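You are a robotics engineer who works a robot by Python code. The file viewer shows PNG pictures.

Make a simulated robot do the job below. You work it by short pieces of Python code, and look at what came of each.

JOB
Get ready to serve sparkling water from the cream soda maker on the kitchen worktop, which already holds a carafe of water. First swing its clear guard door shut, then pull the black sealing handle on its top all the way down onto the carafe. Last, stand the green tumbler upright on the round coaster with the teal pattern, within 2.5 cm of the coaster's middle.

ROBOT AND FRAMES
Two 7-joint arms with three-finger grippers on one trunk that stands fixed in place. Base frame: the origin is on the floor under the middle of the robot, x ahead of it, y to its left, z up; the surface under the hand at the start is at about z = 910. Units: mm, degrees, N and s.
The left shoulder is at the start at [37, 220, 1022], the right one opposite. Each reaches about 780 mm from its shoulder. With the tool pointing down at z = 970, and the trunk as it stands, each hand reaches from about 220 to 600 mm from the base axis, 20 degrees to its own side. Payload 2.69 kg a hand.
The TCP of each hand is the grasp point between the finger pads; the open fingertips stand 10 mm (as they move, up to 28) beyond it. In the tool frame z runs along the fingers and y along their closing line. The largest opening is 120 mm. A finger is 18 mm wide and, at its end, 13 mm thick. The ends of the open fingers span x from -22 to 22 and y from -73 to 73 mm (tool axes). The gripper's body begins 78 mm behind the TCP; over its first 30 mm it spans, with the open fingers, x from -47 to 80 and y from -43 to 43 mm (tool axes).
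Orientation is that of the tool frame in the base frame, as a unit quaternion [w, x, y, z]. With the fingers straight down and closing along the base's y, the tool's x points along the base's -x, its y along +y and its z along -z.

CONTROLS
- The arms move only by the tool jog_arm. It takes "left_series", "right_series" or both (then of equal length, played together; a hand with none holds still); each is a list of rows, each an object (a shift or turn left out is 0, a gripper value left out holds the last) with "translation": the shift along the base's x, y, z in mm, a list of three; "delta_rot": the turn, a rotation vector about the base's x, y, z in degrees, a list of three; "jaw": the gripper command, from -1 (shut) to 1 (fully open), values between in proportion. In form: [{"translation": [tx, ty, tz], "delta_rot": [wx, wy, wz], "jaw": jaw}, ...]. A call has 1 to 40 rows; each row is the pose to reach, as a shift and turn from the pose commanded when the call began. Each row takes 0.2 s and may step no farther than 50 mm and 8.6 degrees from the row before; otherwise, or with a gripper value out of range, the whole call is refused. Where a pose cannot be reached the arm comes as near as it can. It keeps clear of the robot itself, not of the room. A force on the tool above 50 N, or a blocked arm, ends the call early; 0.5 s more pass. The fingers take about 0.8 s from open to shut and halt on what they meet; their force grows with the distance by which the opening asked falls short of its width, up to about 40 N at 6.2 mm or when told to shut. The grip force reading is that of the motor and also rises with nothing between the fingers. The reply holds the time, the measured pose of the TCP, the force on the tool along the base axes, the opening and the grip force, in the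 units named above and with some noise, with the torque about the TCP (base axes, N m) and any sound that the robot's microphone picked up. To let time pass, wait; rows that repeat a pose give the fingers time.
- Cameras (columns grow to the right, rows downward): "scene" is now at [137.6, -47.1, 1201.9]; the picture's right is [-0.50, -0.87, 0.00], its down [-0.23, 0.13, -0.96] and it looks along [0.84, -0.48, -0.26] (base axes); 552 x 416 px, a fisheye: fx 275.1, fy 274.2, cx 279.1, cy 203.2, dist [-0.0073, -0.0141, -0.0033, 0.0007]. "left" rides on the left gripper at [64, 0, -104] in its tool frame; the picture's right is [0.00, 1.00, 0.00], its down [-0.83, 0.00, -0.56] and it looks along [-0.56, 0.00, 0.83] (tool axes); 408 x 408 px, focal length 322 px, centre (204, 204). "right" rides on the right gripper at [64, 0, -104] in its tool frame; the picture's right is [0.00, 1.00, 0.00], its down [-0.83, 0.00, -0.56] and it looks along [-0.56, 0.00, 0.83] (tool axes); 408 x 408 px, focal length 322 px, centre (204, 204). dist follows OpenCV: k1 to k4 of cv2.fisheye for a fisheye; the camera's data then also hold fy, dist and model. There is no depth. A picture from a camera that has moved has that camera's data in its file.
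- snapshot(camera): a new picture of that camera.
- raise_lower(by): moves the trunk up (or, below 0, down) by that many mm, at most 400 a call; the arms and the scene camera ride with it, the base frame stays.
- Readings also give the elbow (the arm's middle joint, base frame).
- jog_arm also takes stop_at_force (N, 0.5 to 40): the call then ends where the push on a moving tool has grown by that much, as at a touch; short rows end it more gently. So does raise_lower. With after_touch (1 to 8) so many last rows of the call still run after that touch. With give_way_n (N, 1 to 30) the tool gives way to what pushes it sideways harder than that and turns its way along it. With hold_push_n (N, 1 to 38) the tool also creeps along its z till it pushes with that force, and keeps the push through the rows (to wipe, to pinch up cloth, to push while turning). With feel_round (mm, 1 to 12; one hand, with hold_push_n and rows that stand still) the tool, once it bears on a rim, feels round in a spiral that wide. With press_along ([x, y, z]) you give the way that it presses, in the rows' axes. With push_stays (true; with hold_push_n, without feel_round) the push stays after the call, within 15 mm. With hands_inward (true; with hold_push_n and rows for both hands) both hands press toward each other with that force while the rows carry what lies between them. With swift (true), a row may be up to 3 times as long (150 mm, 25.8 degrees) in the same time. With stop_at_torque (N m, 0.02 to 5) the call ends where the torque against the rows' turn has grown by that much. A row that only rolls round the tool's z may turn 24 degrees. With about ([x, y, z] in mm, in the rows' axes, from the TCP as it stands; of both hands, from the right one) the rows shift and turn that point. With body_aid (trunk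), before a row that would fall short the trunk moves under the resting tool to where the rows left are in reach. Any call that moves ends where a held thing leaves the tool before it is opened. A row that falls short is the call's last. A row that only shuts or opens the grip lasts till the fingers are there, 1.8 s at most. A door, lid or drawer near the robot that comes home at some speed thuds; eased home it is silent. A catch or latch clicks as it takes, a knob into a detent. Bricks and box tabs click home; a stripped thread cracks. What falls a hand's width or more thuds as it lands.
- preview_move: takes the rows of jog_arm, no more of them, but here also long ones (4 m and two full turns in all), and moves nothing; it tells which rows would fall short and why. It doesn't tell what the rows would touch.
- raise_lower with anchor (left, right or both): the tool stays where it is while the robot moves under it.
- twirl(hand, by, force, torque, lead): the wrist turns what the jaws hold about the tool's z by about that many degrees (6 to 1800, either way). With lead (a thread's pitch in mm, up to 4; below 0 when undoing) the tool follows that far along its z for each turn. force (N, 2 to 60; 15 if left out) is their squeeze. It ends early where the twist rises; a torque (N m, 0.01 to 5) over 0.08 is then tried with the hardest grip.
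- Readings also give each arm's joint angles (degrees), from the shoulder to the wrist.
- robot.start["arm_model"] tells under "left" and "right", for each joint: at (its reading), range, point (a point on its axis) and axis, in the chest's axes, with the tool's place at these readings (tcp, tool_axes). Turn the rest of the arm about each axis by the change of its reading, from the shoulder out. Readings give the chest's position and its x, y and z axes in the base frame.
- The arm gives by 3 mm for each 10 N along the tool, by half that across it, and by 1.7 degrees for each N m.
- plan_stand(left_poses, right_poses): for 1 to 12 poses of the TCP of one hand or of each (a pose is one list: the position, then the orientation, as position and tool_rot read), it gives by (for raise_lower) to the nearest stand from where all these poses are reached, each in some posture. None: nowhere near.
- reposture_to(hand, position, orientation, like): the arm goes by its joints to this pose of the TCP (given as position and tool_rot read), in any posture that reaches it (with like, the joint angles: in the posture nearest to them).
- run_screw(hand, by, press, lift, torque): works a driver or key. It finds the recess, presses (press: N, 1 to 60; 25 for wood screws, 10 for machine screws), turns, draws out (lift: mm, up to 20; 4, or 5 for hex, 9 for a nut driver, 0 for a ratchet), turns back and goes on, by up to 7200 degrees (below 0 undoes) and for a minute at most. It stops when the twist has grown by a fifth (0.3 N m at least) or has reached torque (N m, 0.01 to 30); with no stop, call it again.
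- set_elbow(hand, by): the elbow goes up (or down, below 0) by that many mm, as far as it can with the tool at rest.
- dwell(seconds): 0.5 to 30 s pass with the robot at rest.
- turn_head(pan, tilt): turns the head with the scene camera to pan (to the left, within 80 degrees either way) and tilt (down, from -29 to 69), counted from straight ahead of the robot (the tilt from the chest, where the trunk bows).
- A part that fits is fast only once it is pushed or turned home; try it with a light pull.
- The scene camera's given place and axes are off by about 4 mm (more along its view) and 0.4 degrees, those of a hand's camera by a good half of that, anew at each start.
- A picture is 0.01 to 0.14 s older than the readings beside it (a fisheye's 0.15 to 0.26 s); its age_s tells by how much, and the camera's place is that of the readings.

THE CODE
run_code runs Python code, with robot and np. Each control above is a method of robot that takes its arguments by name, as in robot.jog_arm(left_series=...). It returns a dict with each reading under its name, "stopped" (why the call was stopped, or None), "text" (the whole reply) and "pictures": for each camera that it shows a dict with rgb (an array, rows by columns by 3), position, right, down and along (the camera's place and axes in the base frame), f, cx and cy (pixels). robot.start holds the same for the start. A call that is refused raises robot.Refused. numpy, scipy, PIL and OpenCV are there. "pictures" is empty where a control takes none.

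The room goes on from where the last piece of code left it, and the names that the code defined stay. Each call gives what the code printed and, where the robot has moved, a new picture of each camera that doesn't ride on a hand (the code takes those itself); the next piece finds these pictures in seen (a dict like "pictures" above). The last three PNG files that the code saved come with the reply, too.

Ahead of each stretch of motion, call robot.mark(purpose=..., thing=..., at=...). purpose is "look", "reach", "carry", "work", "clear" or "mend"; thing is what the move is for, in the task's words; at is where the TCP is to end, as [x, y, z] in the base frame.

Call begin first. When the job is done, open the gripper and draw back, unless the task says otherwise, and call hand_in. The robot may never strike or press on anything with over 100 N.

Request:
begin()

```text
The code runs in /workdir/runs/start0.
clock: 0.0
left_position: [340.0, 221.2, 1138.3]
left_tool_rot: [0.0, 0.0, 1.0, -0.001]
left_wrist_force: [0.0, -0.1, -0.9]
left_torque: [0.01, 0.02, 0.0]
left_grip_width: 120.1
left_gripper_force: 0.1
left_joint angles: [169.6, 39.0, 71.9, 84.6, -45.7, -114.8, 48.2]
left_elbow: [166.3, 386.9, 1224.8]
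right_position: [344.3, -220.7, 1136.7]
right_tool_rot: [-0.001, 0.0, 1.0, 0.0]
right_wrist_force: [0.1, -0.4, 0.2]
right_torque: [0.02, 0.0, -0.01]
right_grip_width: 120.0
right_gripper_force: 0.1
right_joint angles: [169.6, 38.3, 70.9, 83.6, -45.8, -114.4, 47.2]
right_elbow: [168.5, -380.4, 1226.9]
trunk travel left (down, up): [-387.0, 51.0]
chest position: [19.3, 0.0, 1028.5]
chest axes: [[0.94, 0.0, -0.3411], [0.0, 1.0, 0.0], [0.3411, 0.0, 0.94]]
head pan, tilt: [-29.9, 15.4]
at 0 s; pictures: scene
```

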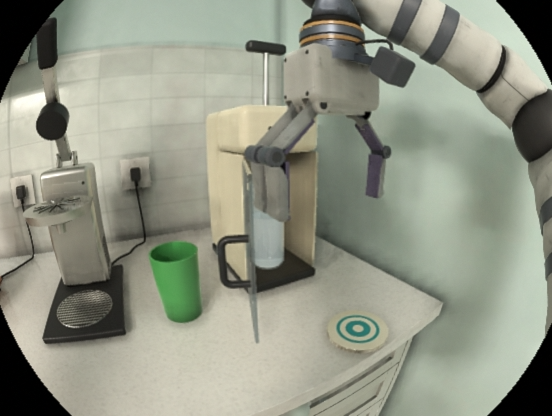

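```python
from PIL import Image
import cv2
def save(p,name,scale=2):
    im=Image.fromarray(p['rgb']); im=im.resize((im.width*scale,im.height*scale),Image.LANCZOS); im.save(name)
print(robot.start.keys())
P={}
for c in ['scene','left','right']:
    r=robot.snapshot(camera=c)
    p=r['pictures'][c]; P[c]=p
    print(c,{k:v for k,v in p.items() if k!='rgb'})
    save(p,c+'0.png',2)
print(robot.start['arm_model'])
```

```text
dict_keys(['stopped', 'text', 'clock', 'left_position', 'left_tool_rot', 'left_wrist_force', 'left_torque', 'left_grip_width', 'left_gripper_force', 'left_joint angles', 'left_elbow', 'right_position', 'right_tool_rot', 'right_wrist_force', 'right_torque', 'right_grip_width', 'right_gripper_force', 'right_joint angles', 'right_elbow', 'trunk travel left (down, up)', 'chest position', 'chest axes', 'head pan, tilt', 'pictures', 'arm_model'])
scene {'position': array([ 137.6,  -47.1, 1201.9]), 'right': array([-0.4981, -0.8671,  0.    ]), 'down': array([-0.2296,  0.1319, -0.9643]), 'along': array([ 0.8361, -0.4803, -0.2648]), 'f': 275.1, 'cx': 279.1, 'cy': 203.2, 'fy': 274.2, 'dist': array([-0.0073, -0.0141, -0.0033,  0.0007]), 'model': 'fisheye', 'age_s': 0.24}
left {'position': array([ 277.1,  220.2, 1241.1]), 'right': array([5.2e-03, 1.0e+00, 5.0e-04]), 'down': array([ 0.8308, -0.0046,  0.5565]), 'along': array([ 0.5565, -0.0025, -0.8308]), 'f': 322.1, 'cx': 204.0, 'cy': 204.0, 'age_s': 0.103}
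right {'position': array([ 280.1, -221.6, 1240.9]), 'right': array([-4.3e-03,  1.0e+00, -2.0e-04]), 'down': array([0.8303, 0.0036, 0.5573]), 'along': array([ 0.5573,  0.0022, -0.8303]), 'f': 322.1, 'cx': 204.0, 'cy': 204.0, 'age_s': 0.077}
{'left': {'at': [169.6, 38.99, 71.86, 84.59, -45.69, -114.82, 48.21], 'range': [[-66.0, 170.0], [-23.0, 147.0], [-147.0, 147.0], [2.0, 144.0], [-164.0, 164.0], [-115.0, 115.0], [-172.0, 172.0]], 'point': [[20.0, 154.2, 0.0], [20.0, 220.2, 0.0], [32.3, 275.2, 66.8], [72.6, 382.5, 237.7], [112.1, 344.1, 309.5], [189.9, 220.5, 419.5], [208.6, 220.5, 367.8]], 'axis': [[0.0, -1.0, 0.0], [-0.9836, 0.0, 0.1806], [-0.1404, -0.6292, -0.7645], [0.8993, 0.242, -0.3643], [-0.4256, 0.676, -0.6016], [-0.7002, -0.6671, -0.2543], [-0.3417, 0.0004, 0.9398]], 'slides': [False, False, False, False, False, False, False], 'tcp': [265.2, 220.4, 212.4], 'tool_axes': [[-0.9398, -0.0009, -0.3417], [-0.0007, 1.0, -0.0007], [0.3417, -0.0004, -0.9398]]}, 'right': {'at': [169.6, 38.35, 70.89, 83.63, -45.79, -114.41, 47.16], 'range': [[-66.0, 170.0], [-23.0, 147.0], [-147.0, 147.0], [2.0, 144.0], [-164.0, 164.0], [-115.0, 115.0], [-172.0, 172.0]], 'point': [[20.0, -154.2, 0.0], [20.0, -220.2, 0.0], [32.4, -274.4, 67.4], [73.4, -379.9, 239.3], [113.9, -342.3, 310.9], [194.5, -220.2, 420.6], [213.3, -220.2, 368.9]], 'axis': [[0.0, -1.0, 0.0], [0.9836, 0.0, -0.1806], [0.1416, -0.6204, 0.7714], [-0.8927, 0.2568, 0.3704], [0.4409, 0.6677, 0.5998], [0.6893, -0.6799, 0.2502], [0.3412, 0.0001, -0.94]], 'slides': [False, False, False, False, False, False, False], 'tcp': [269.7, -220.2, 213.4], 'tool_axes': [[-0.94, -0.0001, -0.3412], [-0.0001, 1.0, 0.0001], [0.3412, 0.0001, -0.94]]}}
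at 0 s; pictures: scene0.png, left0.png, right0.png
```

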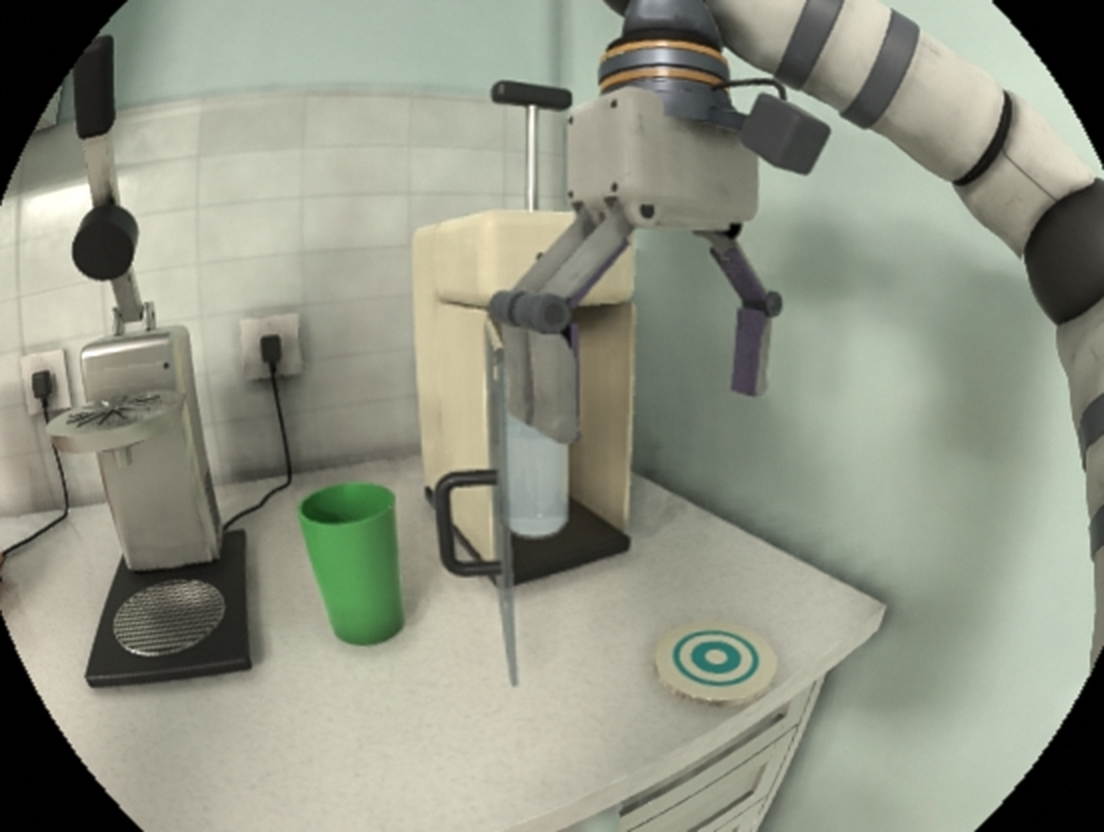

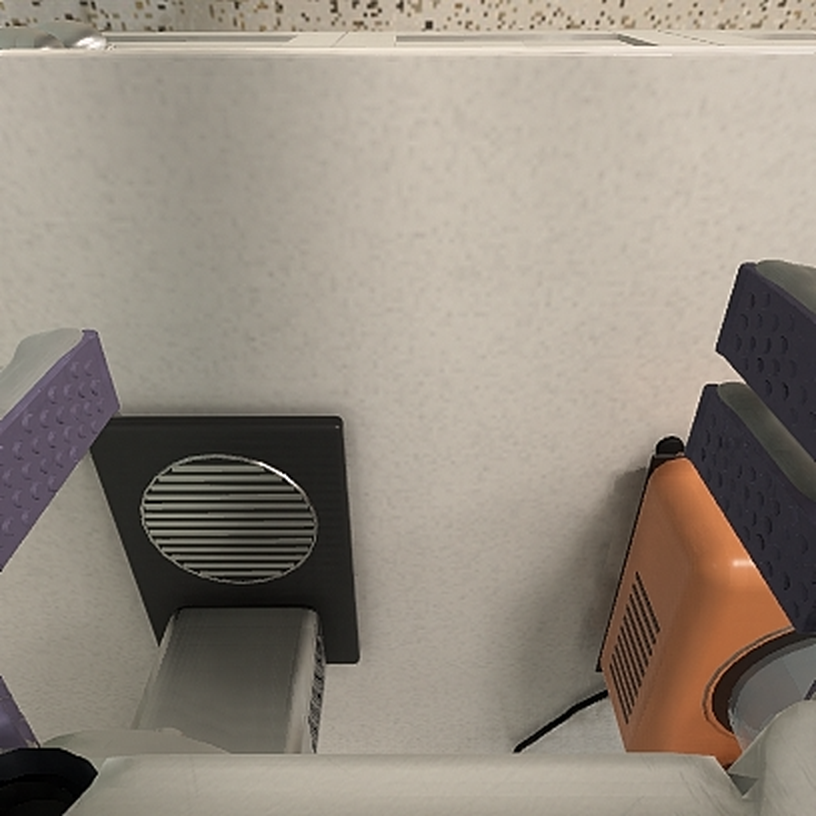

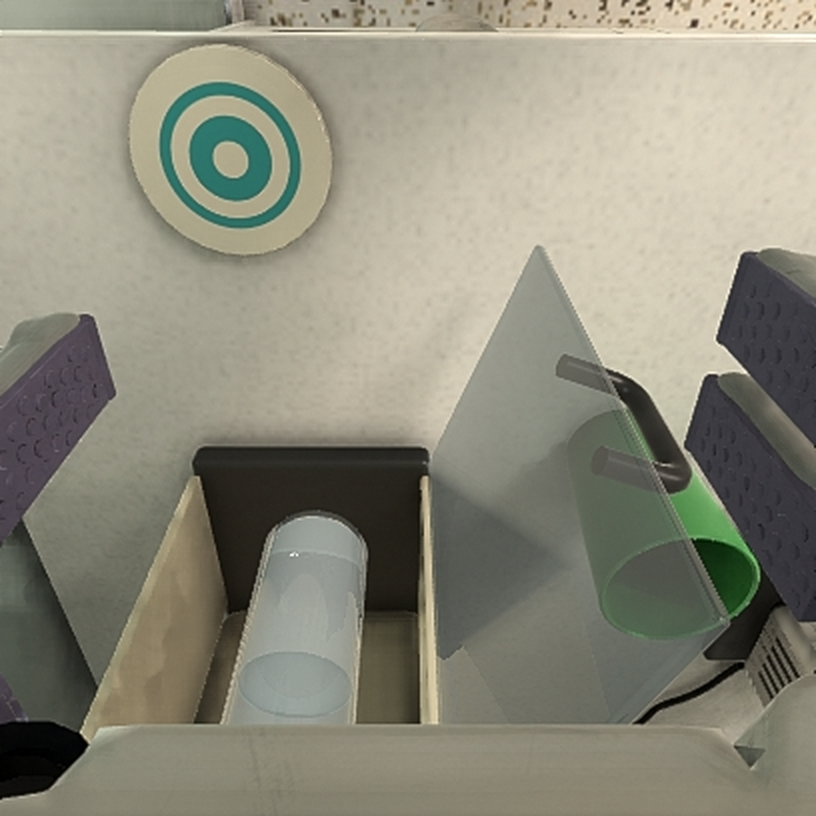

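```python
def ray(p,u,v):
    if p.get('model')=='fisheye':
        K=np.array([[p['f'],0,p['cx']],[0,p['fy'],p['cy']],[0,0,1]],float)
        x=(u-p['cx'])/p['f']; y=(v-p['cy'])/p['fy']
        td=np.hypot(x,y); t=td; k=p['dist']
        for i in range(20):
            t=td/(1+k[0]*t**2+k[1]*t**4+k[2]*t**6+k[3]*t**8)
        s=np.sin(t)/max(td,1e-9)
        d=x*s*p['right']+y*s*p['down']+np.cos(t)*p['along']
    else:
        d=(u-p['cx'])/p['f']*p['right']+(v-p['cy'])/p['f']*p['down']+p['along']
    return np.array(p['position'],float), d/np.linalg.norm(d)
def proj(p,X):
    d=np.array(X,float)-p['position']
    x,y,z=d@p['right'],d@p['down'],d@p['along']
    if p.get('model')=='fisheye':
        r=np.hypot(x,y); t=np.arctan2(r,z); k=p['dist']
        td=t*(1+k[0]*t**2+k[1]*t**4+k[2]*t**6+k[3]*t**8)
        return np.array([p['cx']+p['f']*td*x/r,p['cy']+p['fy']*td*y/r])
    return np.array([p['cx']+p['f']*x/z,p['cy']+p['f']*y/z])
def onz(p,u,v,z):
    o,d=ray(p,u,v); return o+d*(z-o[2])/d[2]
def onx(p,u,v,x):
    o,d=ray(p,u,v); return o+d*(x-o[0])/d[0]
def tri(*obs):
    A=np.zeros((3,3));b=np.zeros(3)
    R=[ray(*o) for o in obs]
    for o,d in R:
        M=np.eye(3)-np.outer(d,d);A+=M;b+=M@o
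    X=np.linalg.solve(A,b)
    return X.round(1),[round(float(np.linalg.norm(np.cross(X-o,d))),1) for o,d in R]
from PIL import ImageDraw
def crop(p,box,name,s=6,step=10):
    im=Image.fromarray(p['rgb']).crop(box); im=im.resize((im.width*s,im.height*s),Image.BICUBIC)
    d=ImageDraw.Draw(im)
    for u in range((box[0]//step+1)*step,box[2],step):
        x=(u-box[0]+0.5)*s; d.line([(x,0),(x,8)],fill=(255,0,0)); d.text((x-8,9),str(u),fill=(255,0,0))
    for v in range((box[1]//step+1)*step,box[3],step):
        y=(v-box[1]+0.5)*s; d.line([(0,y),(8,y)],fill=(255,0,0)); d.text((10,y-5),str(v),fill=(255,0,0))
    for u in range((box[0]//step+1)*step,box[2],step):
        for v in range((box[1]//step+1)*step,box[3],step):
            x=(u-box[0]+0.5)*s;y=(v-box[1]+0.5)*s; d.ellipse([x-1,y-1,x+1,y+1],fill=(255,0,0))
    im.save(name)
crop(P['scene'],(140,200,330,360),'a.png',6)
crop(P['scene'],(190,20,340,200),'b.png',6)
crop(P['right'],(200,110,408,370),'c.png',4)
```

```text
at 0 s; pictures: a.png, b.png, c.png
```

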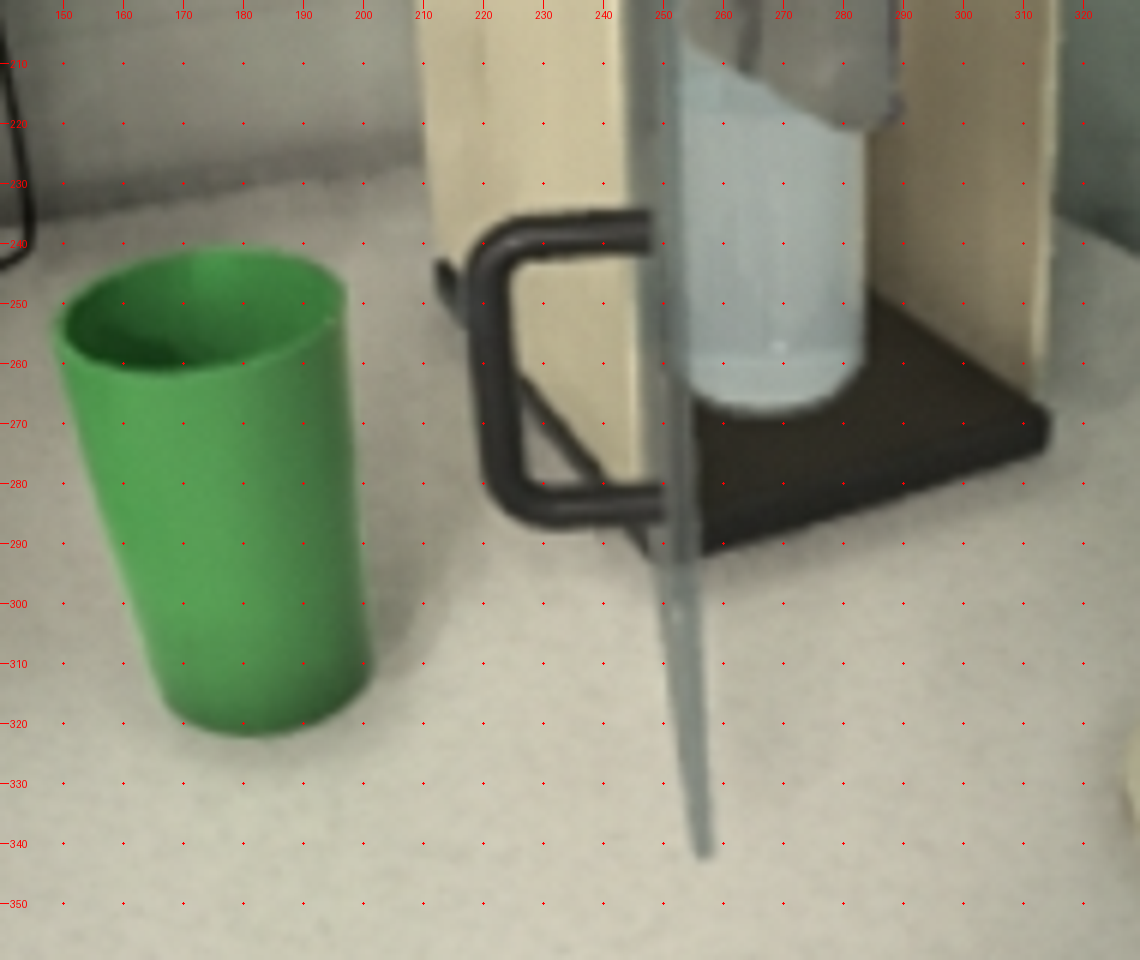

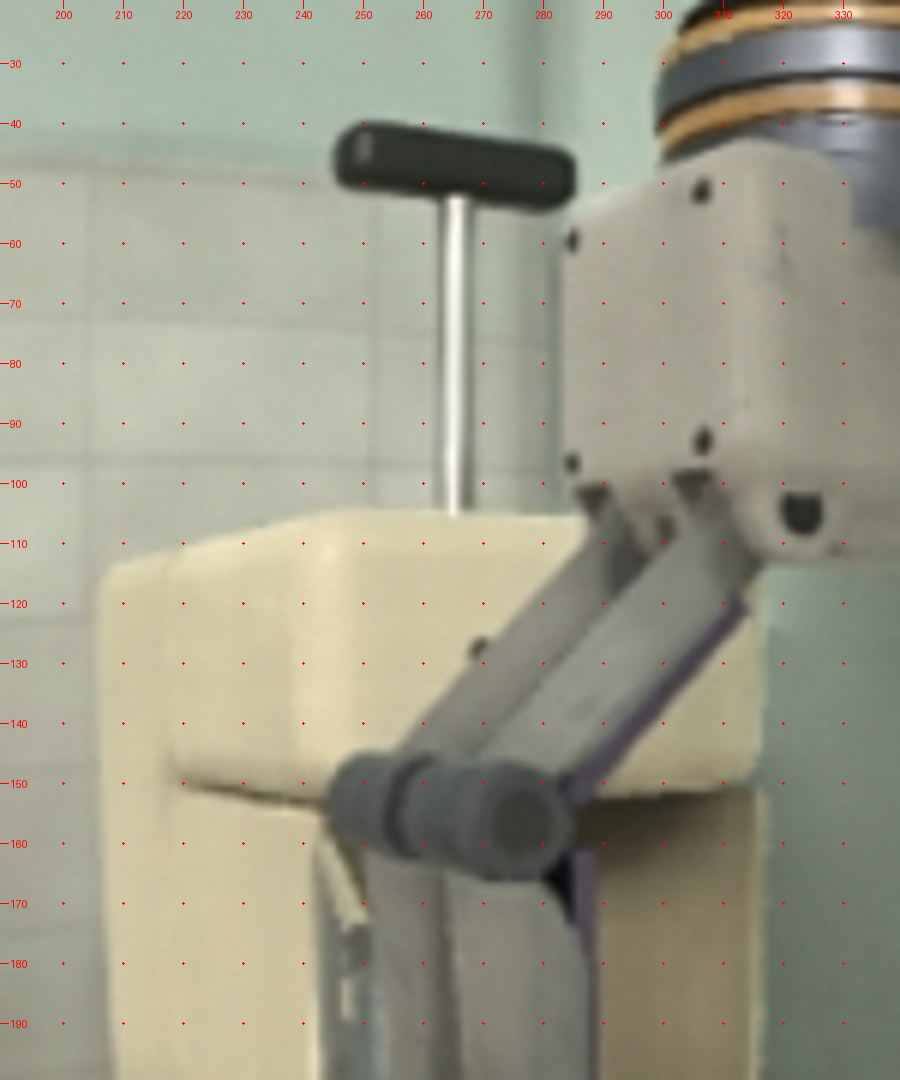

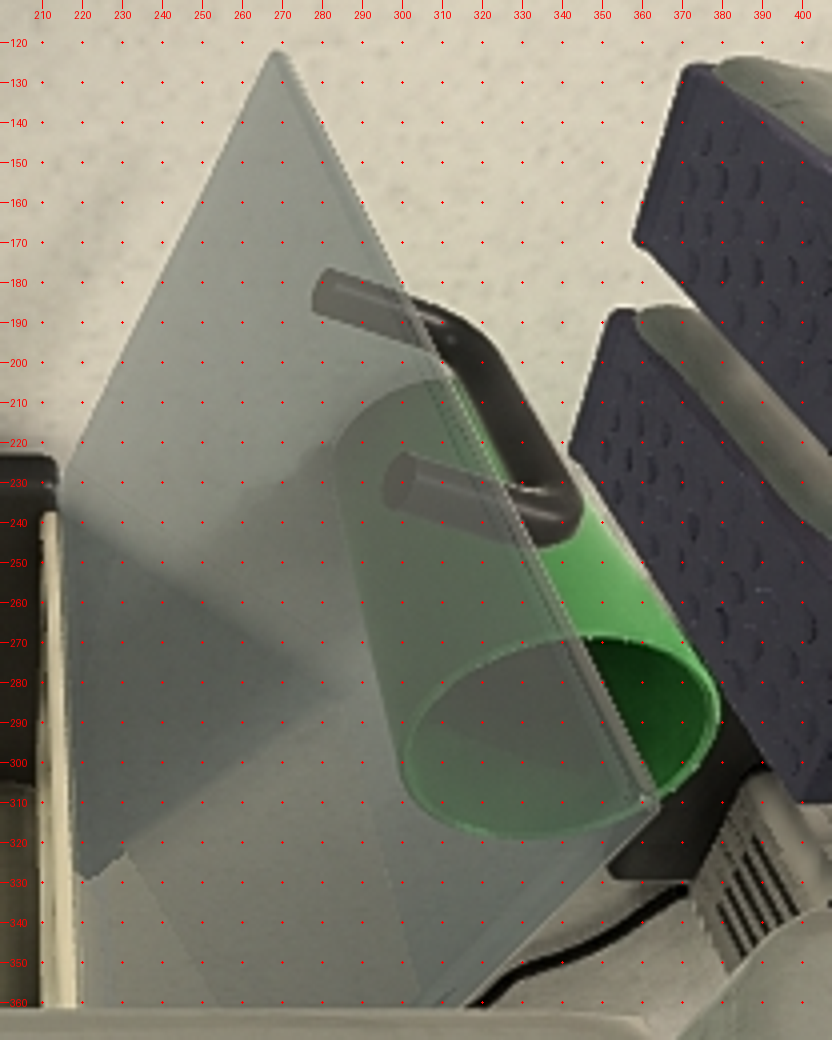

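```python
S=P['scene'];R_=P['right'];L_=P['left']
print('door bottom free corner',tri((S,256.5,342),(R_,268.5,122)))
print('door top free corner',tri((S,248.5,174),(R_,363,310)))
print('handle lower root',tri((S,250.5,283),(R_,280,182)))
print('handle upper root',tri((S,249,238),(R_,299.5,229.5)))
print('handle upper corner',tri((S,223,241),(R_,337,238)))
print('handle lower corner',tri((S,225.5,281.5),(R_,315,195)))
print('rim centre',tri((S,173,251.3),(R_,339.5,293.5)))
print('coaster',tri((S,358,328),(R_,115,79.5)), onz(S,358,328,915), onz(R_,115,79.5,915))
print('base right corner bottom',tri((S,314,274),(R_,98,224)),onz(R_,98,223.5,910),onz(R_,213,223.5,910))
print('wall bottom right',tri((S,312.5,266),(R_,97,238)))
print('wall bottom left',tri((S,246,285),(R_,211.5,238)))
for z in (920,925,930): print(z,onz(R_,211.5,238,z),onz(R_,97,238,z),onz(R_,214.5,232,z),onz(R_,268.5,122,z))
print('counter edge',onz(R_,10,19,910),onz(R_,400,20,910),onz(L_,10,27,910),onz(S,443,303,910),onz(S,318,236,910),onz(S,150,237,910),onz(S,208,228,910))
crop(P['right'],(30,200,240,380),'a.png',5)
crop(P['right'],(50,10,180,140),'b.png',6)
crop(P['scene'],(310,290,410,370),'c.png',8)
```

```text
door bottom free corner (array([ 389.8, -157.4,  932.6]), [0.4, 0.4])
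door top free corner (array([ 388.5, -156.3, 1157.1]), [0.8, 0.8])
handle lower root (array([ 407.2, -161.1, 1019.7]), [0.2, 0.2])
handle upper root (array([ 405.9, -161.2, 1081.3]), [0.4, 0.4])
handle upper corner (array([ 416. , -133.7, 1078.6]), [0.5, 0.5])
handle lower corner (array([ 416.9, -132.5, 1024.1]), [0.3, 0.3])
rim centre (array([ 530.8,  -86.3, 1026.1]), [0.5, 0.5])
coaster (array([ 352.6, -308.7,  915.1]), [2.0, 2.0]) [ 351.01992156 -309.93853131  915.        ] [ 354.13908988 -307.46621556  915.        ]
base right corner bottom (array([ 531. , -356.2,  913.4]), [0.3, 0.3]) [ 533.09843244 -357.314449    910.        ] [ 532.43800325 -208.98839271  910.        ]
wall bottom right (array([ 539. , -355.4,  929.9]), [1.8, 1.8])
wall bottom left (array([ 545.4, -210.7,  924. ]), [0.4, 0.4])
920 [ 548.32615618 -210.84144716  920.        ] [ 548.9867489  -358.71764627  920.        ] [ 538.39968981 -207.18913852  920.        ] [ 393.99462826 -155.08030876  920.        ]
925 [ 544.14687671 -211.00907809  925.        ] [ 544.79717663 -356.58119182  925.        ] [ 534.37507638 -207.41367672  925.        ] [ 392.2200158  -156.11676391  925.        ]
930 [ 539.96759725 -211.17670901  930.        ] [ 540.60760435 -354.44473738  930.        ] [ 530.35046296 -207.63821491  930.        ] [ 390.44540333 -157.15321905  930.        ]
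counter edge [ 303.97743501 -394.82609083  910.        ] [303.2511848  -46.28153532 910.        ] [305.29901938  44.80197739 910.        ] [ 295.59967402 -490.35982454  910.        ] [ 701.50823838 -497.28457594  910.        ] [922.22269283 -61.21693664 910.        ] [ 917.7002843  -243.19140166  910.        ]
at 0 s; pictures: a.png, b.png, c.png
```

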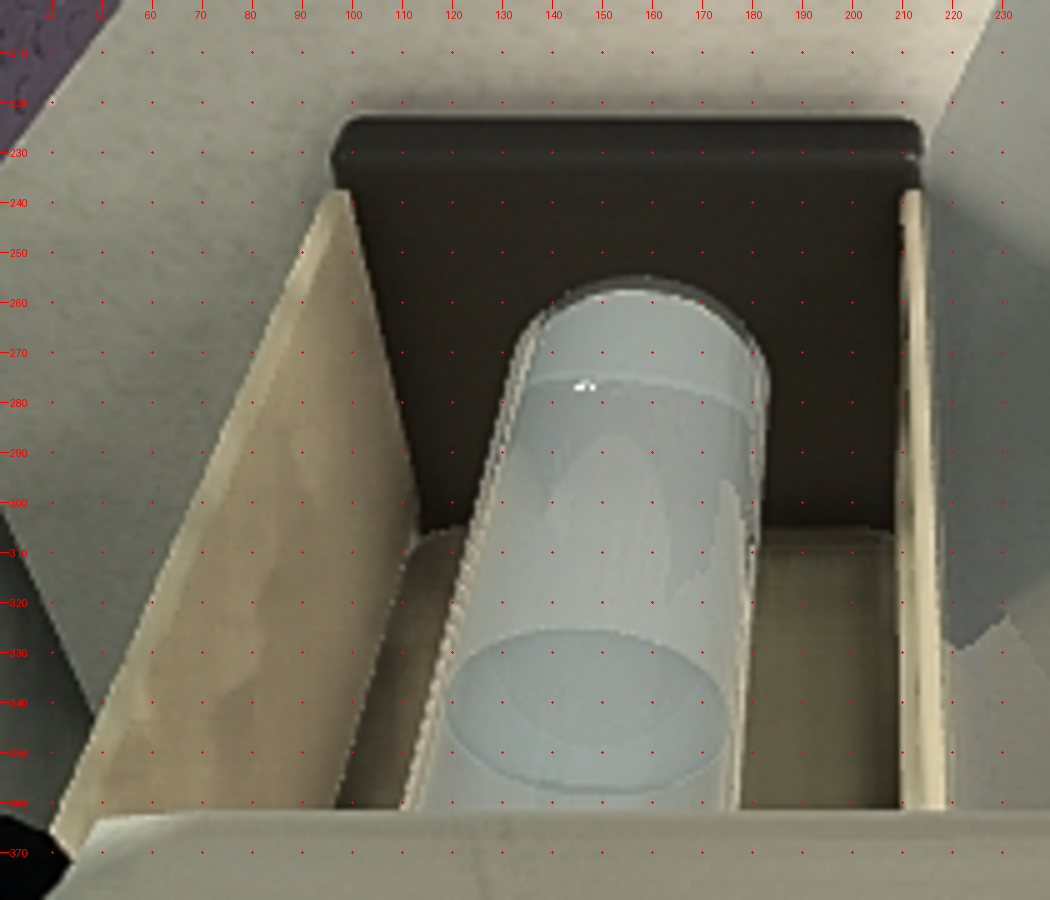

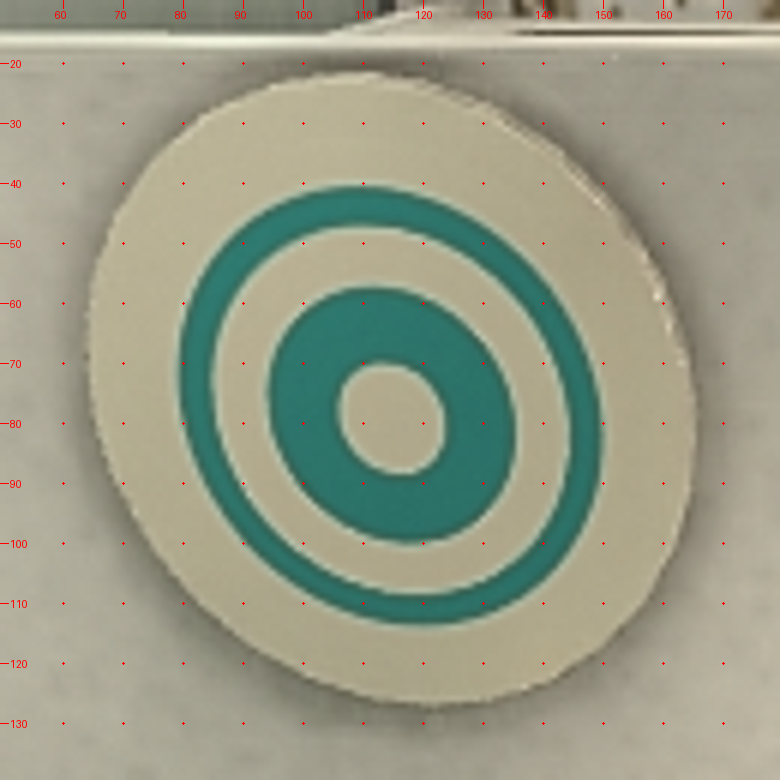

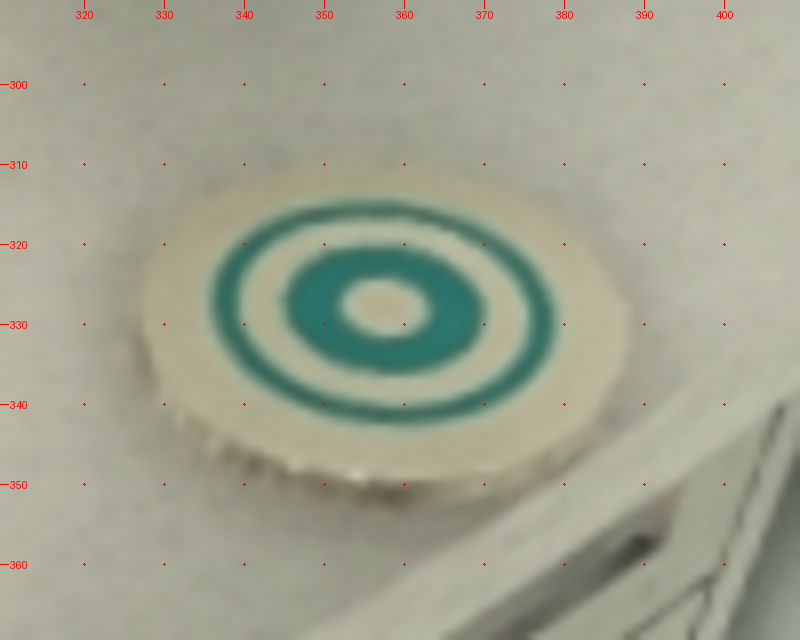

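```python
def ony(p,u,v,y):
    o,d=ray(p,u,v); return o+d*(y-o[1])/d[1]
for uv in [(265.3,104),(265.5,80),(265.7,54),(265.5,47),(265.5,41.5)]:
    print(uv,ony(S,*uv,-283).round(1))
print('carafe', [onz(R_,*uv,930).round(1) for uv in [(157,255),(183.5,277),(131,275)]])
for uv in [(244.8,45),(285.5,49),(251,40),(251,51),(280,44),(280,55)]:
    print(uv,onx(S,*uv,603).round(1))
print('head', [onx(S,*uv,540).round(1) for uv in [(245,105),(285,105.5),(316,125),(316,150),(244,153),(290,152),(269,127.5)]])
print('left side', [ony(S,*uv,-208).round(1) for uv in [(207,116),(218,149),(212,243),(240,105),(243,153)]])
# tumbler rim
for uv in [(300,298),(379,288),(345,268.5),(331,319)]: print(onz(R_,*uv,1026).round(1))
for uv in [(149,254),(197.3,249),(175,240.5),(169,262)]: print(onz(S,*uv,1026).round(1))
for uv in [(166.5,315),(201.5,309),(182,322)]: print(onz(S,*uv,910).round(1))
for uv in [(283,224),(309,204)]: print(onz(R_,*uv,910).round(1))
print('press base',[onz(L_,*uv,910).round(1) for uv in [(171,208),(45,208),(179,328)]], [onz(S,*uv,910).round(1) for uv in [(125,334),(44,343),(123,272)]])
print('press top',[ony(S,*uv,125).round(1) for uv in [(25,215),(60,205),(48,20),(52,120)]])
```

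```text
(265.3, 104) [ 599.6 -283.  1251. ]
(265.5, 80) [ 598.9 -283.  1297.5]
(265.7, 54) [ 598.5 -283.  1349.8]
(265.5, 47) [ 599.5 -283.  1364.7]
(265.5, 41.5) [ 599.7 -283.  1376.4]
carafe [array([ 568.9, -281.6,  930. ]), array([ 609.4, -248.4,  930. ]), array([ 605.9, -319.9,  930. ])]
(244.8, 45) [ 603.  -242.3 1364.7]
(285.5, 49) [ 603.  -329.  1368.2]
(251, 40) [ 603.  -254.5 1376.7]
(251, 51) [ 603.  -254.9 1353.8]
(280, 44) [ 603.  -316.5 1377.2]
(280, 55) [ 603.  -316.5 1353.3]
head [array([ 540. , -217. , 1242.1]), array([ 540. , -289.7, 1243.7]), array([ 540. , -355.5, 1211.5]), array([ 540. , -356.3, 1165.3]), array([ 540. , -214.4, 1165.6]), array([ 540. , -299.9, 1163.3]), array([ 540. , -259.2, 1205.7])]
left side [array([ 735.2, -208. , 1236.6]), array([ 657.5, -208. , 1166.3]), array([ 751. , -208. ,  931.3]), array([ 538.6, -208. , 1241.8]), array([ 528.6, -208. , 1166.7])]
[ 537.  -124.6 1026. ]
[ 522.1  -50.2 1026. ]
[ 495.9  -89.8 1026. ]
[ 570.1  -86.2 1026. ]
[ 537.4  -48.  1026. ]
[ 524.1 -123.8 1026. ]
[ 574.4  -96.6 1026. ]
[ 497.6  -74.5 1026. ]
[532.3 -53.9 910. ]
[ 526.9 -116.5  910. ]
[504.  -75.7 910. ]
[ 532.8 -118.6  910. ]
[501.6 -90.8 910. ]
press base [array([504.7, 178. , 910. ]), array([503.8,  20.9, 910. ]), array([747.5, 176.2, 910. ])] [array([502.3,  23.8, 910. ]), array([503.2, 183.5, 910. ]), array([724.8,  21.7, 910. ])]
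press top [array([ 496.9,  125. , 1124. ]), array([ 686.9,  125. , 1091. ]), array([ 589.9,  125. , 1426.6]), array([ 685.8,  125. , 1255.9])]
at 0 s; pictures: none, as the robot has not moved
```

```python
from scipy.spatial.transform import Rotation as Rot, Slerp
def q2R(q): return Rot.from_quat([q[1],q[2],q[3],q[0]])
def R2q(R):
    q=R.as_quat(); return [float(q[3]),float(q[0]),float(q[1]),float(q[2])]
R0=q2R([0,0,1,0])
def ori(tilt,yaw=0,roll=0):
    # tilt: from straight down toward ahead; yaw about z; roll about tool z
    return Rot.from_euler('z',yaw,degrees=True)*Rot.from_euler('y',-tilt,degrees=True)*R0*Rot.from_euler('z',roll,degrees=True)
st=robot.start
p0=np.array(st['right_position']);Rr=q2R(st['right_tool_rot'])
def row(p,R,p0,R0_,jaw=None):
    d={'translation':[float(x) for x in np.array(p)-p0],'delta_rot':[float(x) for x in (R*R0_.inv()).as_rotvec(degrees=True)]}
    if jaw is not None: d['jaw']=float(jaw)
    return d
rows=[row((350,-120,1137),ori(0),p0,Rr),row((420,-130,1137),ori(10),p0,Rr),row((400,-260,1137),ori(30),p0,Rr),row((500,-330,1130),ori(60),p0,Rr)]
r=robot.preview_move(right_series=rows);print(r)
print('room corner',onx(S,277,30,920),onx(S,278,90,920))
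print(robot.plan_stand(right_poses=[[600,-283,1365]+R2q(ori(75))]))
```

```text
{'stopped': None, 'text': 'every row is in reach', 'every row is in reach': '', 'pictures': {}}
room corner [ 920.         -488.59640904 1547.38608956] [ 920.         -492.46961929 1333.86293888]
{'stopped': None, 'text': 'by: None', 'by': None, 'pictures': {}}
at 0 s; pictures: scene
```

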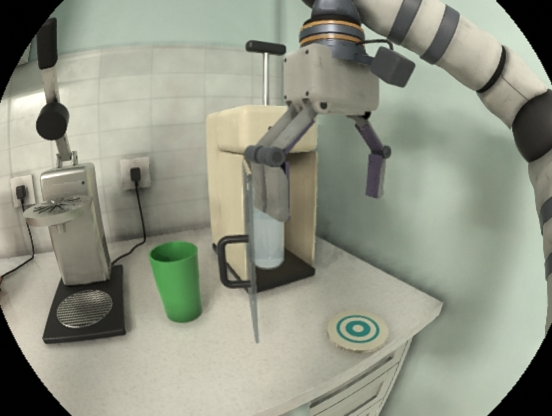

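```python
AM=robot.start['arm_model']
CH_p=np.array(st['chest position']);CH_A=np.array(st['chest axes']).T
def fk(hand,q,chp=None,chA=None):
    chp=CH_p if chp is None else chp; chA=CH_A if chA is None else chA
    m=AM[hand];Rm=np.eye(3);t=np.zeros(3);pts=[];axs=[]
    for i in range(7):
        a=np.array(m['axis'][i]);a=a/np.linalg.norm(a);p=np.array(m['point'][i])
        pts.append(chp+chA@(Rm@p+t));axs.append(chA@Rm@a)
        Ri=Rot.from_rotvec(a*np.radians(q[i]-m['at'][i])).as_matrix()
        t=Rm@(p-Ri@p)+t;Rm=Rm@Ri
    return chp+chA@(Rm@np.array(m['tcp'])+t),chA@Rm@np.array(m['tool_axes']).T,np.array(pts),np.array(axs)
p,Rm,pts,axs=fk('right',st['right_joint angles']);print(p,Rm.round(2),pts.round(0))
for tilt in (60,75,90,100):
  for roll in (0,180,90,-90):
    print(tilt,roll,robot.plan_stand(right_poses=[[600,-283,1365]+R2q(ori(tilt,0,roll))])['text'], '|', robot.preview_move(right_series=[row((450,-283,1300),ori(tilt,0,roll),p0,Rr),row((600,-283,1365),ori(tilt,0,roll),p0,Rr),row((600,-283,1265),ori(tilt,0,roll),p0,Rr)])['text'])
```

```text
[ 345.71485171 -219.97058673 1137.21778517] [[-1.  0.  0.]
 [ 0.  1. -0.]
 [-0. -0. -1.]] [[  38. -154. 1022.]
 [  38. -220. 1022.]
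 [  73. -274. 1081.]
 [ 170. -380. 1229.]
 [ 232. -342. 1282.]
 [ 346. -220. 1358.]
 [ 346. -220. 1303.]]
60 0 by: None | right hand would fall short: row 2 (row 2: the arm is stretched; short by 30.0 mm and 0.0 degrees; another posture of the arm reaches the last pose; with body_aid the robot looks for a place from which the rows are in reach)
60 180 by: None | right hand would fall short: row 1, 2, 3 (row 1: joint 1, 7 at its end (1 is at the shoulder); short by 45.0 mm and 41.0 degrees; another posture of the arm reaches the last pose; with body_aid the robot looks for a place from which the rows are in reach)
60 90 by: None | right hand would fall short: row 2 (row 2: the arm is stretched; short by 33.0 mm and 0.0 degrees; another posture of the arm reaches the last pose; with body_aid the robot looks for a place from which the rows are in reach)
60 -90 by: None | right hand would fall short: row 1, 2 (row 1: joint 1, 6 at its end (1 is at the shoulder); short by 195.0 mm and 99.0 degrees; another posture of the arm reaches the last pose; with body_aid the robot looks for a place from which the rows are in reach)
75 0 by: None | every row is in reach
75 180 by: None | right hand would fall short: row 1, 2, 3 (row 1: joint 7 at its end (1 is at the shoulder); short by 47.0 mm and 41.0 degrees; another posture of the arm reaches the last pose; with body_aid the robot looks for a place from which the rows are in reach)
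75 90 by: None | every row is in reach
75 -90 by: None | right hand would fall short: row 1 (row 1: joint 1, 6 at its end (1 is at the shoulder); short by 196.0 mm and 107.0 degrees; another posture of the arm reaches the last pose; with body_aid the robot looks for a place from which the rows are in reach)
90 0 by: 0.0 | every row is in reach
90 180 by: 0.0 | right hand would fall short: row 1, 2, 3 (row 1: joint 1, 7 at its end (1 is at the shoulder); short by 44.0 mm and 40.0 degrees; another posture of the arm reaches the last pose; with body_aid the robot looks for a place from which the rows are in reach)
90 90 by: 0.0 | every row is in reach
90 -90 by: 0.0 | right hand would fall short: row 1 (row 1: joint 1, 6 at its end (1 is at the shoulder); short by 195.0 mm and 114.0 degrees; another posture of the arm reaches the last pose; with body_aid the robot looks for a place from which the rows are in reach)
100 0 by: 0.0 | every row is in reach
100 180 by: 0.0 | right hand would fall short: row 1, 2, 3 (row 1: joint 7 at its end (1 is at the shoulder); short by 45.0 mm and 39.0 degrees; another posture of the arm reaches the last pose; with body_aid the robot looks for a place from which the rows are in reach)
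100 90 by: 0.0 | every row is in reach
100 -90 by: 0.0 | right hand would fall short: row 1 (row 1: joint 1, 6 at its end (1 is at the shoulder); short by 195.0 mm and 120.0 degrees; another posture of the arm reaches the last pose; with body_aid the robot looks for a place from which the rows are in reach)
at 0 s; pictures: scene
```

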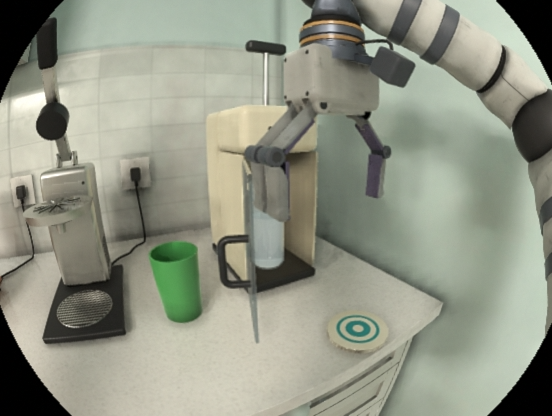

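```python
def ease(n): 
    t=np.arange(1,n+1)/n; return 0.5-0.5*np.cos(np.pi*t)
def sstep(s,a,b):
    t=np.clip((s-a)/(b-a),0,1); return t*t*(3-2*t)
def bez(C,s):
    C=[np.array(c,float) for c in C]
    while len(C)>1: C=[(1-s)*a+s*b for a,b in zip(C[:-1],C[1:])]
    return C[0]
def mkrows(path,p0,R0_): return [row(p,R,p0,R0_,j) for p,R,j in path]
def steps(path,p0,R0_):
    ps=[p0]+[a[0] for a in path];Rs=[R0_]+[a[1] for a in path]
    return round(max(np.linalg.norm(np.diff(ps,axis=0),axis=1)),1),round(max(np.degrees((b*a.inv()).magnitude()) for a,b in zip(Rs[:-1],Rs[1:])),2)
def simik(hand,q,path):
    q=np.array(q,float);rg=np.array(AM[hand]['range']);out=[]
    for p,R,j in path:
        for it in range(40):
            t,Rm,pts,axs=fk(hand,q)
            e=np.r_[(p-t)/200,Rot.from_matrix(R.as_matrix()@Rm.T).as_rotvec()]
            if np.linalg.norm(e)<1e-3:break
            J=np.vstack([np.cross(axs,t-pts).T/200,axs.T])
            q=np.clip(q+0.5*np.degrees(J.T@np.linalg.solve(J@J.T+1e-4*np.eye(6),e)),rg[:,0],rg[:,1])
        out.append((q.round(0),pts[3].round(0),pts[5].round(0),round(float(np.linalg.norm(e)),3)))
    return out
def boxpts(lo,hi,n=5): return np.array(np.meshgrid(*[np.linspace(a,b,n) for a,b in zip(lo,hi)])).reshape(3,-1).T
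def handpts(p,R,jaw):
    h=(jaw+1)*30; tip=10+18*min(1,(1-jaw))
    A=np.vstack([boxpts((-22,h,-35),(22,h+15,tip)),boxpts((-9,-h-15,-35),(9,-h,tip)),
      boxpts((-24,min(h,20),-78),(24,h+22,-30)),boxpts((-12,-h-22,-78),(12,-min(h,20),-30)),
      boxpts((-47,-45,-140),(90,45,-78),7),boxpts((-45,-45,-240),(45,45,-140))])
    return R.apply(A)+p
def dbox(X,lo,hi): return np.linalg.norm(np.maximum(0,np.maximum(np.array(lo)-X,X-np.array(hi))),axis=1).min()
H=np.array([532.,-207.5,0])
def doorax(a):
    u=np.array([-np.sin(np.radians(a)),-np.cos(np.radians(a)),0]); n=np.array([u[1],-u[0],0]); return u,n
def clear(X,a):
    u,n=doorax(a);D=np.c_[(X-H)@u,(X-H)@n,X[:,2]]
    return {k:round(float(v)) for k,v in dict(door=dbox(D,(0,-2,932),(153,2,1158)),dh=dbox(D,(128,0,1014),(140,39,1087)),mach=dbox(X,(533,-360,910),(755,-206,1245)),
      tumb=dbox(X,(494,-125,910),(572,-48,1027)),press=dbox(X,(497,20,910),(750,182,1450)),wall=X[:,1].min()+490,top=X[:,2].min()-910).items()}
TIP=np.array([[22,13,28],[-22,13,28],[22,0,28],[-22,0,28],[9,-13,28],[-9,-13,28]],float)
def pushpose(a,gap=0,rad=112,z=1122):
    yaw=-40+(-68+40)*a/109
    R=ori(72,yaw);u,n=doorax(a)
    T=R.apply(TIP);c=R.apply([0,0,28])
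    p=H+u*(rad-c@u)+n*(2+gap-(T@n).min());p[2]=z-c[2]
    return p,R
print(doorax(109))
pl0=np.array(st['left_position']);Rl0=q2R(st['left_tool_rot'])
pr0=np.array(st['right_position']);Rr0=q2R(st['right_tool_rot'])
N=19
pe,Re=pushpose(109,gap=22)
sl=Slerp([0,1],Rot.concatenate([Rl0,Re]))
pathL=[(bez([pl0,(375,60,1150),pe+[0,45,8],pe],s),sl(s),1-2*sstep(s,0,0.6)) for s in ease(N)]
Rg=ori(82);pg=np.array([530,-283,1374.]);w0=pr0-Rr0.apply([0,0,220]);w1=pg-Rg.apply([0,0,220])
sr=Slerp([0,1],Rot.concatenate([Rr0,Rg]))
pathR=[]
for s in ease(N):
    R=sr(s**1.25);w=w0+(w1-w0)*(1-(1-s)**3.5);pathR.append((w+R.apply([0,0,220]),R,1))
print(steps(pathL,pl0,Rl0),steps(pathR,pr0,Rr0))
from scipy.spatial.distance import cdist
iL=simik('left',st['left_joint angles'],pathL);iR=simik('right',st['right_joint angles'],pathR)
for k in range(0,N,2):
    A=handpts(*pathL[k]);B=handpts(*pathR[k])
    print('L',pathL[k][0].round(),clear(A,109),iL[k]);print('R',pathR[k][0].round(),clear(B,109),iR[k],cdist(A,B).min().round())
print(robot.preview_move(left_series=mkrows(pathL,pl0,Rl0),right_series=mkrows(pathR,pr0,Rr0))['text'])
arc=[(*pushpose(a),-1) for a in np.linspace(109,0,12)]
for a,b,c in zip(np.linspace(109,0,12),arc,simik('left',iL[-1][0],arc)): print(round(a),b[0].round(),clear(handpts(*b),a),c)
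print(robot.preview_move(left_series=mkrows(pathL+arc,pl0,Rl0),right_series=mkrows(pathR+[pathR[-1]]*12,pr0,Rr0))['text'])
```

```text
'top': 218} (array([ 170.,   39.,   71.,   84.,  -46., -115.,   47.]), array([ 169., -381., 1228.]), array([ 344., -222., 1358.]), 0.001) 276.0
L [ 347.  192. 1140.] {'door': 272, 'dh': 255, 'mach': 367, 'tumb': 243, 'press': 109, 'wall': 603, 'top': 214} (array([ 169.,   38.,   74.,   86.,  -45., -110.,   48.]), array([ 171.,  377., 1230.]), array([ 332.,  203., 1360.]), 0.001)
R [ 347. -233. 1146.] {'door': 17, 'dh': 58, 'mach': 142, 'tumb': 169, 'press': 213, 'wall': 175, 'top': 225} (array([ 170.,   40.,   72.,   83.,  -48., -115.,   46.]), array([ 166., -386., 1226.]), array([ 340., -233., 1365.]), 0.014) 264.0
L [ 358.  146. 1142.] {'door': 237, 'dh': 217, 'mach': 335, 'tumb': 215, 'press': 99, 'wall': 568, 'top': 205} (array([ 168.,   36.,   77.,   88.,  -46., -101.,   47.]), array([ 176.,  367., 1234.]), array([ 322.,  176., 1358.]), 0.001)
R [ 361. -249. 1161.] {'door': 15, 'dh': 70, 'mach': 136, 'tumb': 175, 'press': 220, 'wall': 159, 'top': 238} (array([ 170.,   41.,   75.,   81.,  -54., -115.,   43.]), array([ 163., -393., 1223.]), array([ 331., -249., 1378.]), 0.011) 246.0
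L [ 374.   87. 1143.] {'door': 191, 'dh': 169, 'mach': 288, 'tumb': 177, 'press': 80, 'wall': 525, 'top': 192} (array([166.,  33.,  81.,  91., -49., -89.,  45.]), array([ 186.,  356., 1234.]), array([ 312.,  145., 1347.]), 0.001)
R [ 390. -265. 1182.] {'door': 29, 'dh': 88, 'mach': 119, 'tumb': 184, 'press': 224, 'wall': 143, 'top': 255} (array([ 170.,   43.,   78.,   79.,  -62., -112.,   38.]), array([ 160., -398., 1220.]), array([ 322., -265., 1391.]), 0.001) 227.0
L [ 392.   25. 1142.] {'door': 146, 'dh': 124, 'mach': 238, 'tumb': 138, 'press': 65, 'wall': 480, 'top': 193} (array([162.,  31.,  84.,  96., -55., -74.,  42.]), array([ 201.,  347., 1229.]), array([ 309.,  118., 1324.]), 0.001)
R [ 429. -276. 1210.] {'door': 44, 'dh': 109, 'mach': 80, 'tumb': 197, 'press': 223, 'wall': 132, 'top': 280} (array([ 170.,   43.,   79.,   78.,  -71., -104.,   35.]), array([ 158., -400., 1219.]), array([ 316., -276., 1399.]), 0.001) 198.0
L [ 409.  -30. 1140.] {'door': 100, 'dh': 77, 'mach': 181, 'tumb': 109, 'press': 63, 'wall': 430, 'top': 192} (array([158.,  30.,  86., 100., -62., -58.,  38.]), array([ 219.,  341., 1218.]), array([ 313.,   98., 1292.]), 0.001)
R [ 470. -281. 1248.] {'door': 70, 'dh': 153, 'mach': 43, 'tumb': 217, 'press': 221, 'wall': 127, 'top': 316} (array([170.,  44.,  80.,  77., -80., -93.,  32.]), array([ 157., -401., 1218.]), array([ 313., -281., 1403.]), 0.001) 173.0
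L [ 420.  -71. 1136.] {'door': 62, 'dh': 41, 'mach': 140, 'tumb': 94, 'press': 61, 'wall': 387, 'top': 188} (array([152.,  29.,  86., 103., -71., -44.,  34.]), array([ 238.,  337., 1201.]), array([ 324.,   87., 1256.]), 0.001)
R [ 502. -283. 1293.] {'door': 111, 'dh': 184, 'mach': 41, 'tumb': 255, 'press': 221, 'wall': 125, 'top': 345} (array([170.,  44.,  81.,  77., -88., -82.,  33.]), array([ 157., -402., 1218.]), array([ 312., -283., 1405.]), 0.001) 175.0
L [ 426.  -97. 1133.] {'door': 37, 'dh': 24, 'mach': 116, 'tumb': 89, 'press': 67, 'wall': 360, 'top': 171} (array([147.,  29.,  86., 105., -77., -33.,  29.]), array([ 253.,  336., 1183.]), array([ 336.,   82., 1226.]), 0.001)
R [ 521. -283. 1334.] {'door': 132, 'dh': 200, 'mach': 66, 'tumb': 282, 'press': 221, 'wall': 125, 'top': 364} (array([169.,  44.,  82.,  77., -95., -72.,  34.]), array([ 158., -402., 1217.]), array([ 312., -283., 1405.]), 0.001) 175.0
L [ 427. -110. 1131.] {'door': 25, 'dh': 18, 'mach': 106, 'tumb': 87, 'press': 69, 'wall': 347, 'top': 162} (array([144.,  29.,  87., 105., -81., -26.,  25.]), array([ 263.,  336., 1169.]), array([ 346.,   81., 1206.]), 0.001)
R [ 528. -283. 1364.] {'door': 144, 'dh': 216, 'mach': 95, 'tumb': 292, 'press': 221, 'wall': 125, 'top': 380} (array([ 169.,   44.,   82.,   77., -100.,  -66.,   36.]), array([ 159., -402., 1217.]), array([ 312., -283., 1405.]), 0.001) 177.0
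L [ 427. -114. 1131.] {'door': 21, 'dh': 18, 'mach': 104, 'tumb': 87, 'press': 70, 'wall': 344, 'top': 159} (array([142.,  29.,  87., 106., -81., -24.,  23.]), array([ 267.,  336., 1163.]), array([ 349.,   81., 1199.]), 0.001)
R [ 530. -283. 1374.] {'door': 149, 'dh': 223, 'mach': 106, 'tumb': 296, 'press': 221, 'wall': 125, 'top': 386} (array([ 169.,   44.,   82.,   77., -102.,  -63.,   37.]), array([ 159., -402., 1217.]), array([ 312., -283., 1405.]), 0.001) 179.0
right hand would fall short: row 4 (row 4: joint 1, 6 at its end (1 is at the shoulder); short by 13.0 mm and 2.0 degrees; another posture of the arm reaches the last pose; with body_aid the robot looks for a place from which the rows are in reach)
109 [ 420. -134. 1131.] {'door': 0, 'dh': 18, 'mach': 98, 'tumb': 86, 'press': 84, 'wall': 323, 'top': 159} (array([144.,  25.,  85., 105., -86., -23.,  30.]), array([ 267.,  319., 1175.]), array([ 342.,   60., 1199.]), 0.001)
99 [ 412. -154. 1131.] {'door': 0, 'dh': 19, 'mach': 97, 'tumb': 93, 'press': 105, 'wall': 303, 'top': 159} (array([148.,  21.,  82., 106., -97., -22.,  47.]), array([ 261.,  299., 1194.]), array([ 325.,   37., 1199.]), 0.001)
89 [ 408. -175. 1131.] {'door': 0, 'dh': 19, 'mach': 97, 'tumb': 102, 'press': 123, 'wall': 282, 'top': 159} (array([ 149.,   17.,   83.,  105., -107.,  -25.,   59.]), array([ 263.,  277., 1200.]), array([ 312.,   12., 1199.]), 0.001)
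79 [ 407. -197. 1131.] {'door': 0, 'dh': 20, 'mach': 96, 'tumb': 107, 'press': 140, 'wall': 261, 'top': 159} (array([ 149.,   12.,   84.,  102., -112.,  -29.,   65.]), array([ 266.,  253., 1203.]), array([ 304.,  -14., 1199.]), 0.001)
69 [ 410. -216. 1131.] {'door': 0, 'dh': 20, 'mach': 93, 'tumb': 109, 'press': 155, 'wall': 241, 'top': 159} (array([ 149.,    7.,   85.,   99., -115.,  -32.,   70.]), array([ 267.,  230., 1204.]), array([ 298.,  -39., 1199.]), 0.001)
59 [ 416. -235. 1131.] {'door': 0, 'dh': 21, 'mach': 86, 'tumb': 108, 'press': 167, 'wall': 222, 'top': 159} (array([ 149.,    3.,   85.,   95., -116.,  -35.,   72.]), array([ 266.,  206., 1205.]), array([ 297.,  -63., 1199.]), 0.001)
50 [ 424. -252. 1131.] {'door': 0, 'dh': 22, 'mach': 76, 'tumb': 106, 'press': 177, 'wall': 206, 'top': 159} (array([ 149.,   -2.,   85.,   90., -116.,  -36.,   73.]), array([ 264.,  183., 1204.]), array([ 298.,  -85., 1199.]), 0.001)
40 [ 435. -266. 1131.] {'door': 0, 'dh': 22, 'mach': 65, 'tumb': 105, 'press': 186, 'wall': 192, 'top': 159} (array([ 149.,   -6.,   84.,   84., -116.,  -38.,   73.]), array([ 262.,  162., 1201.]), array([ 301., -105., 1199.]), 0.001)
30 [ 448. -279. 1131.] {'door': 0, 'dh': 23, 'mach': 52, 'tumb': 104, 'press': 193, 'wall': 179, 'top': 159} (array([ 149.,  -10.,   84.,   78., -115.,  -39.,   73.]), array([ 259.,  142., 1197.]), array([ 306., -124., 1199.]), 0.001)
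20 [ 462. -289. 1131.] {'door': 0, 'dh': 24, 'mach': 36, 'tumb': 103, 'press': 198, 'wall': 169, 'top': 159} (array([ 149.,  -14.,   83.,   71., -113.,  -39.,   71.]), array([ 256.,  123., 1191.]), array([ 314., -141., 1199.]), 0.001)
10 [ 479. -297. 1131.] {'door': 0, 'dh': 24, 'mach': 20, 'tumb': 102, 'press': 201, 'wall': 162, 'top': 159} (array([ 148.,  -18.,   82.,   64., -111.,  -40.,   68.]), array([ 253.,  105., 1183.]), array([ 324., -155., 1199.]), 0.001)
0 [ 496. -302. 1131.] {'door': 0, 'dh': 25, 'mach': 2, 'tumb': 100, 'press': 203, 'wall': 157, 'top': 159} (array([ 146.,  -21.,   82.,   57., -109.,  -41.,   65.]), array([ 250.,   88., 1173.]), array([ 335., -168., 1199.]), 0.001)
left hand would fall short: row 31 (row 31: the arm would meet the robot's body; short by 7.0 mm and 1.0 degrees; no clear posture reaches the last pose from here; it does with the tool turned by [-19.0, -23.0, 0.0] degrees about the base axes; with body_aid the robot looks for a place from which the rows are in reach)
right hand would fall short: row 4 (row 4: joint 1, 6 at its end (1 is at the shoulder); short by 13.0 mm and 2.0 degrees; another posture of the arm reaches the last pose; with body_aid the robot looks for a place from which the rows are in reach)
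at 0 s; pictures: scene
```

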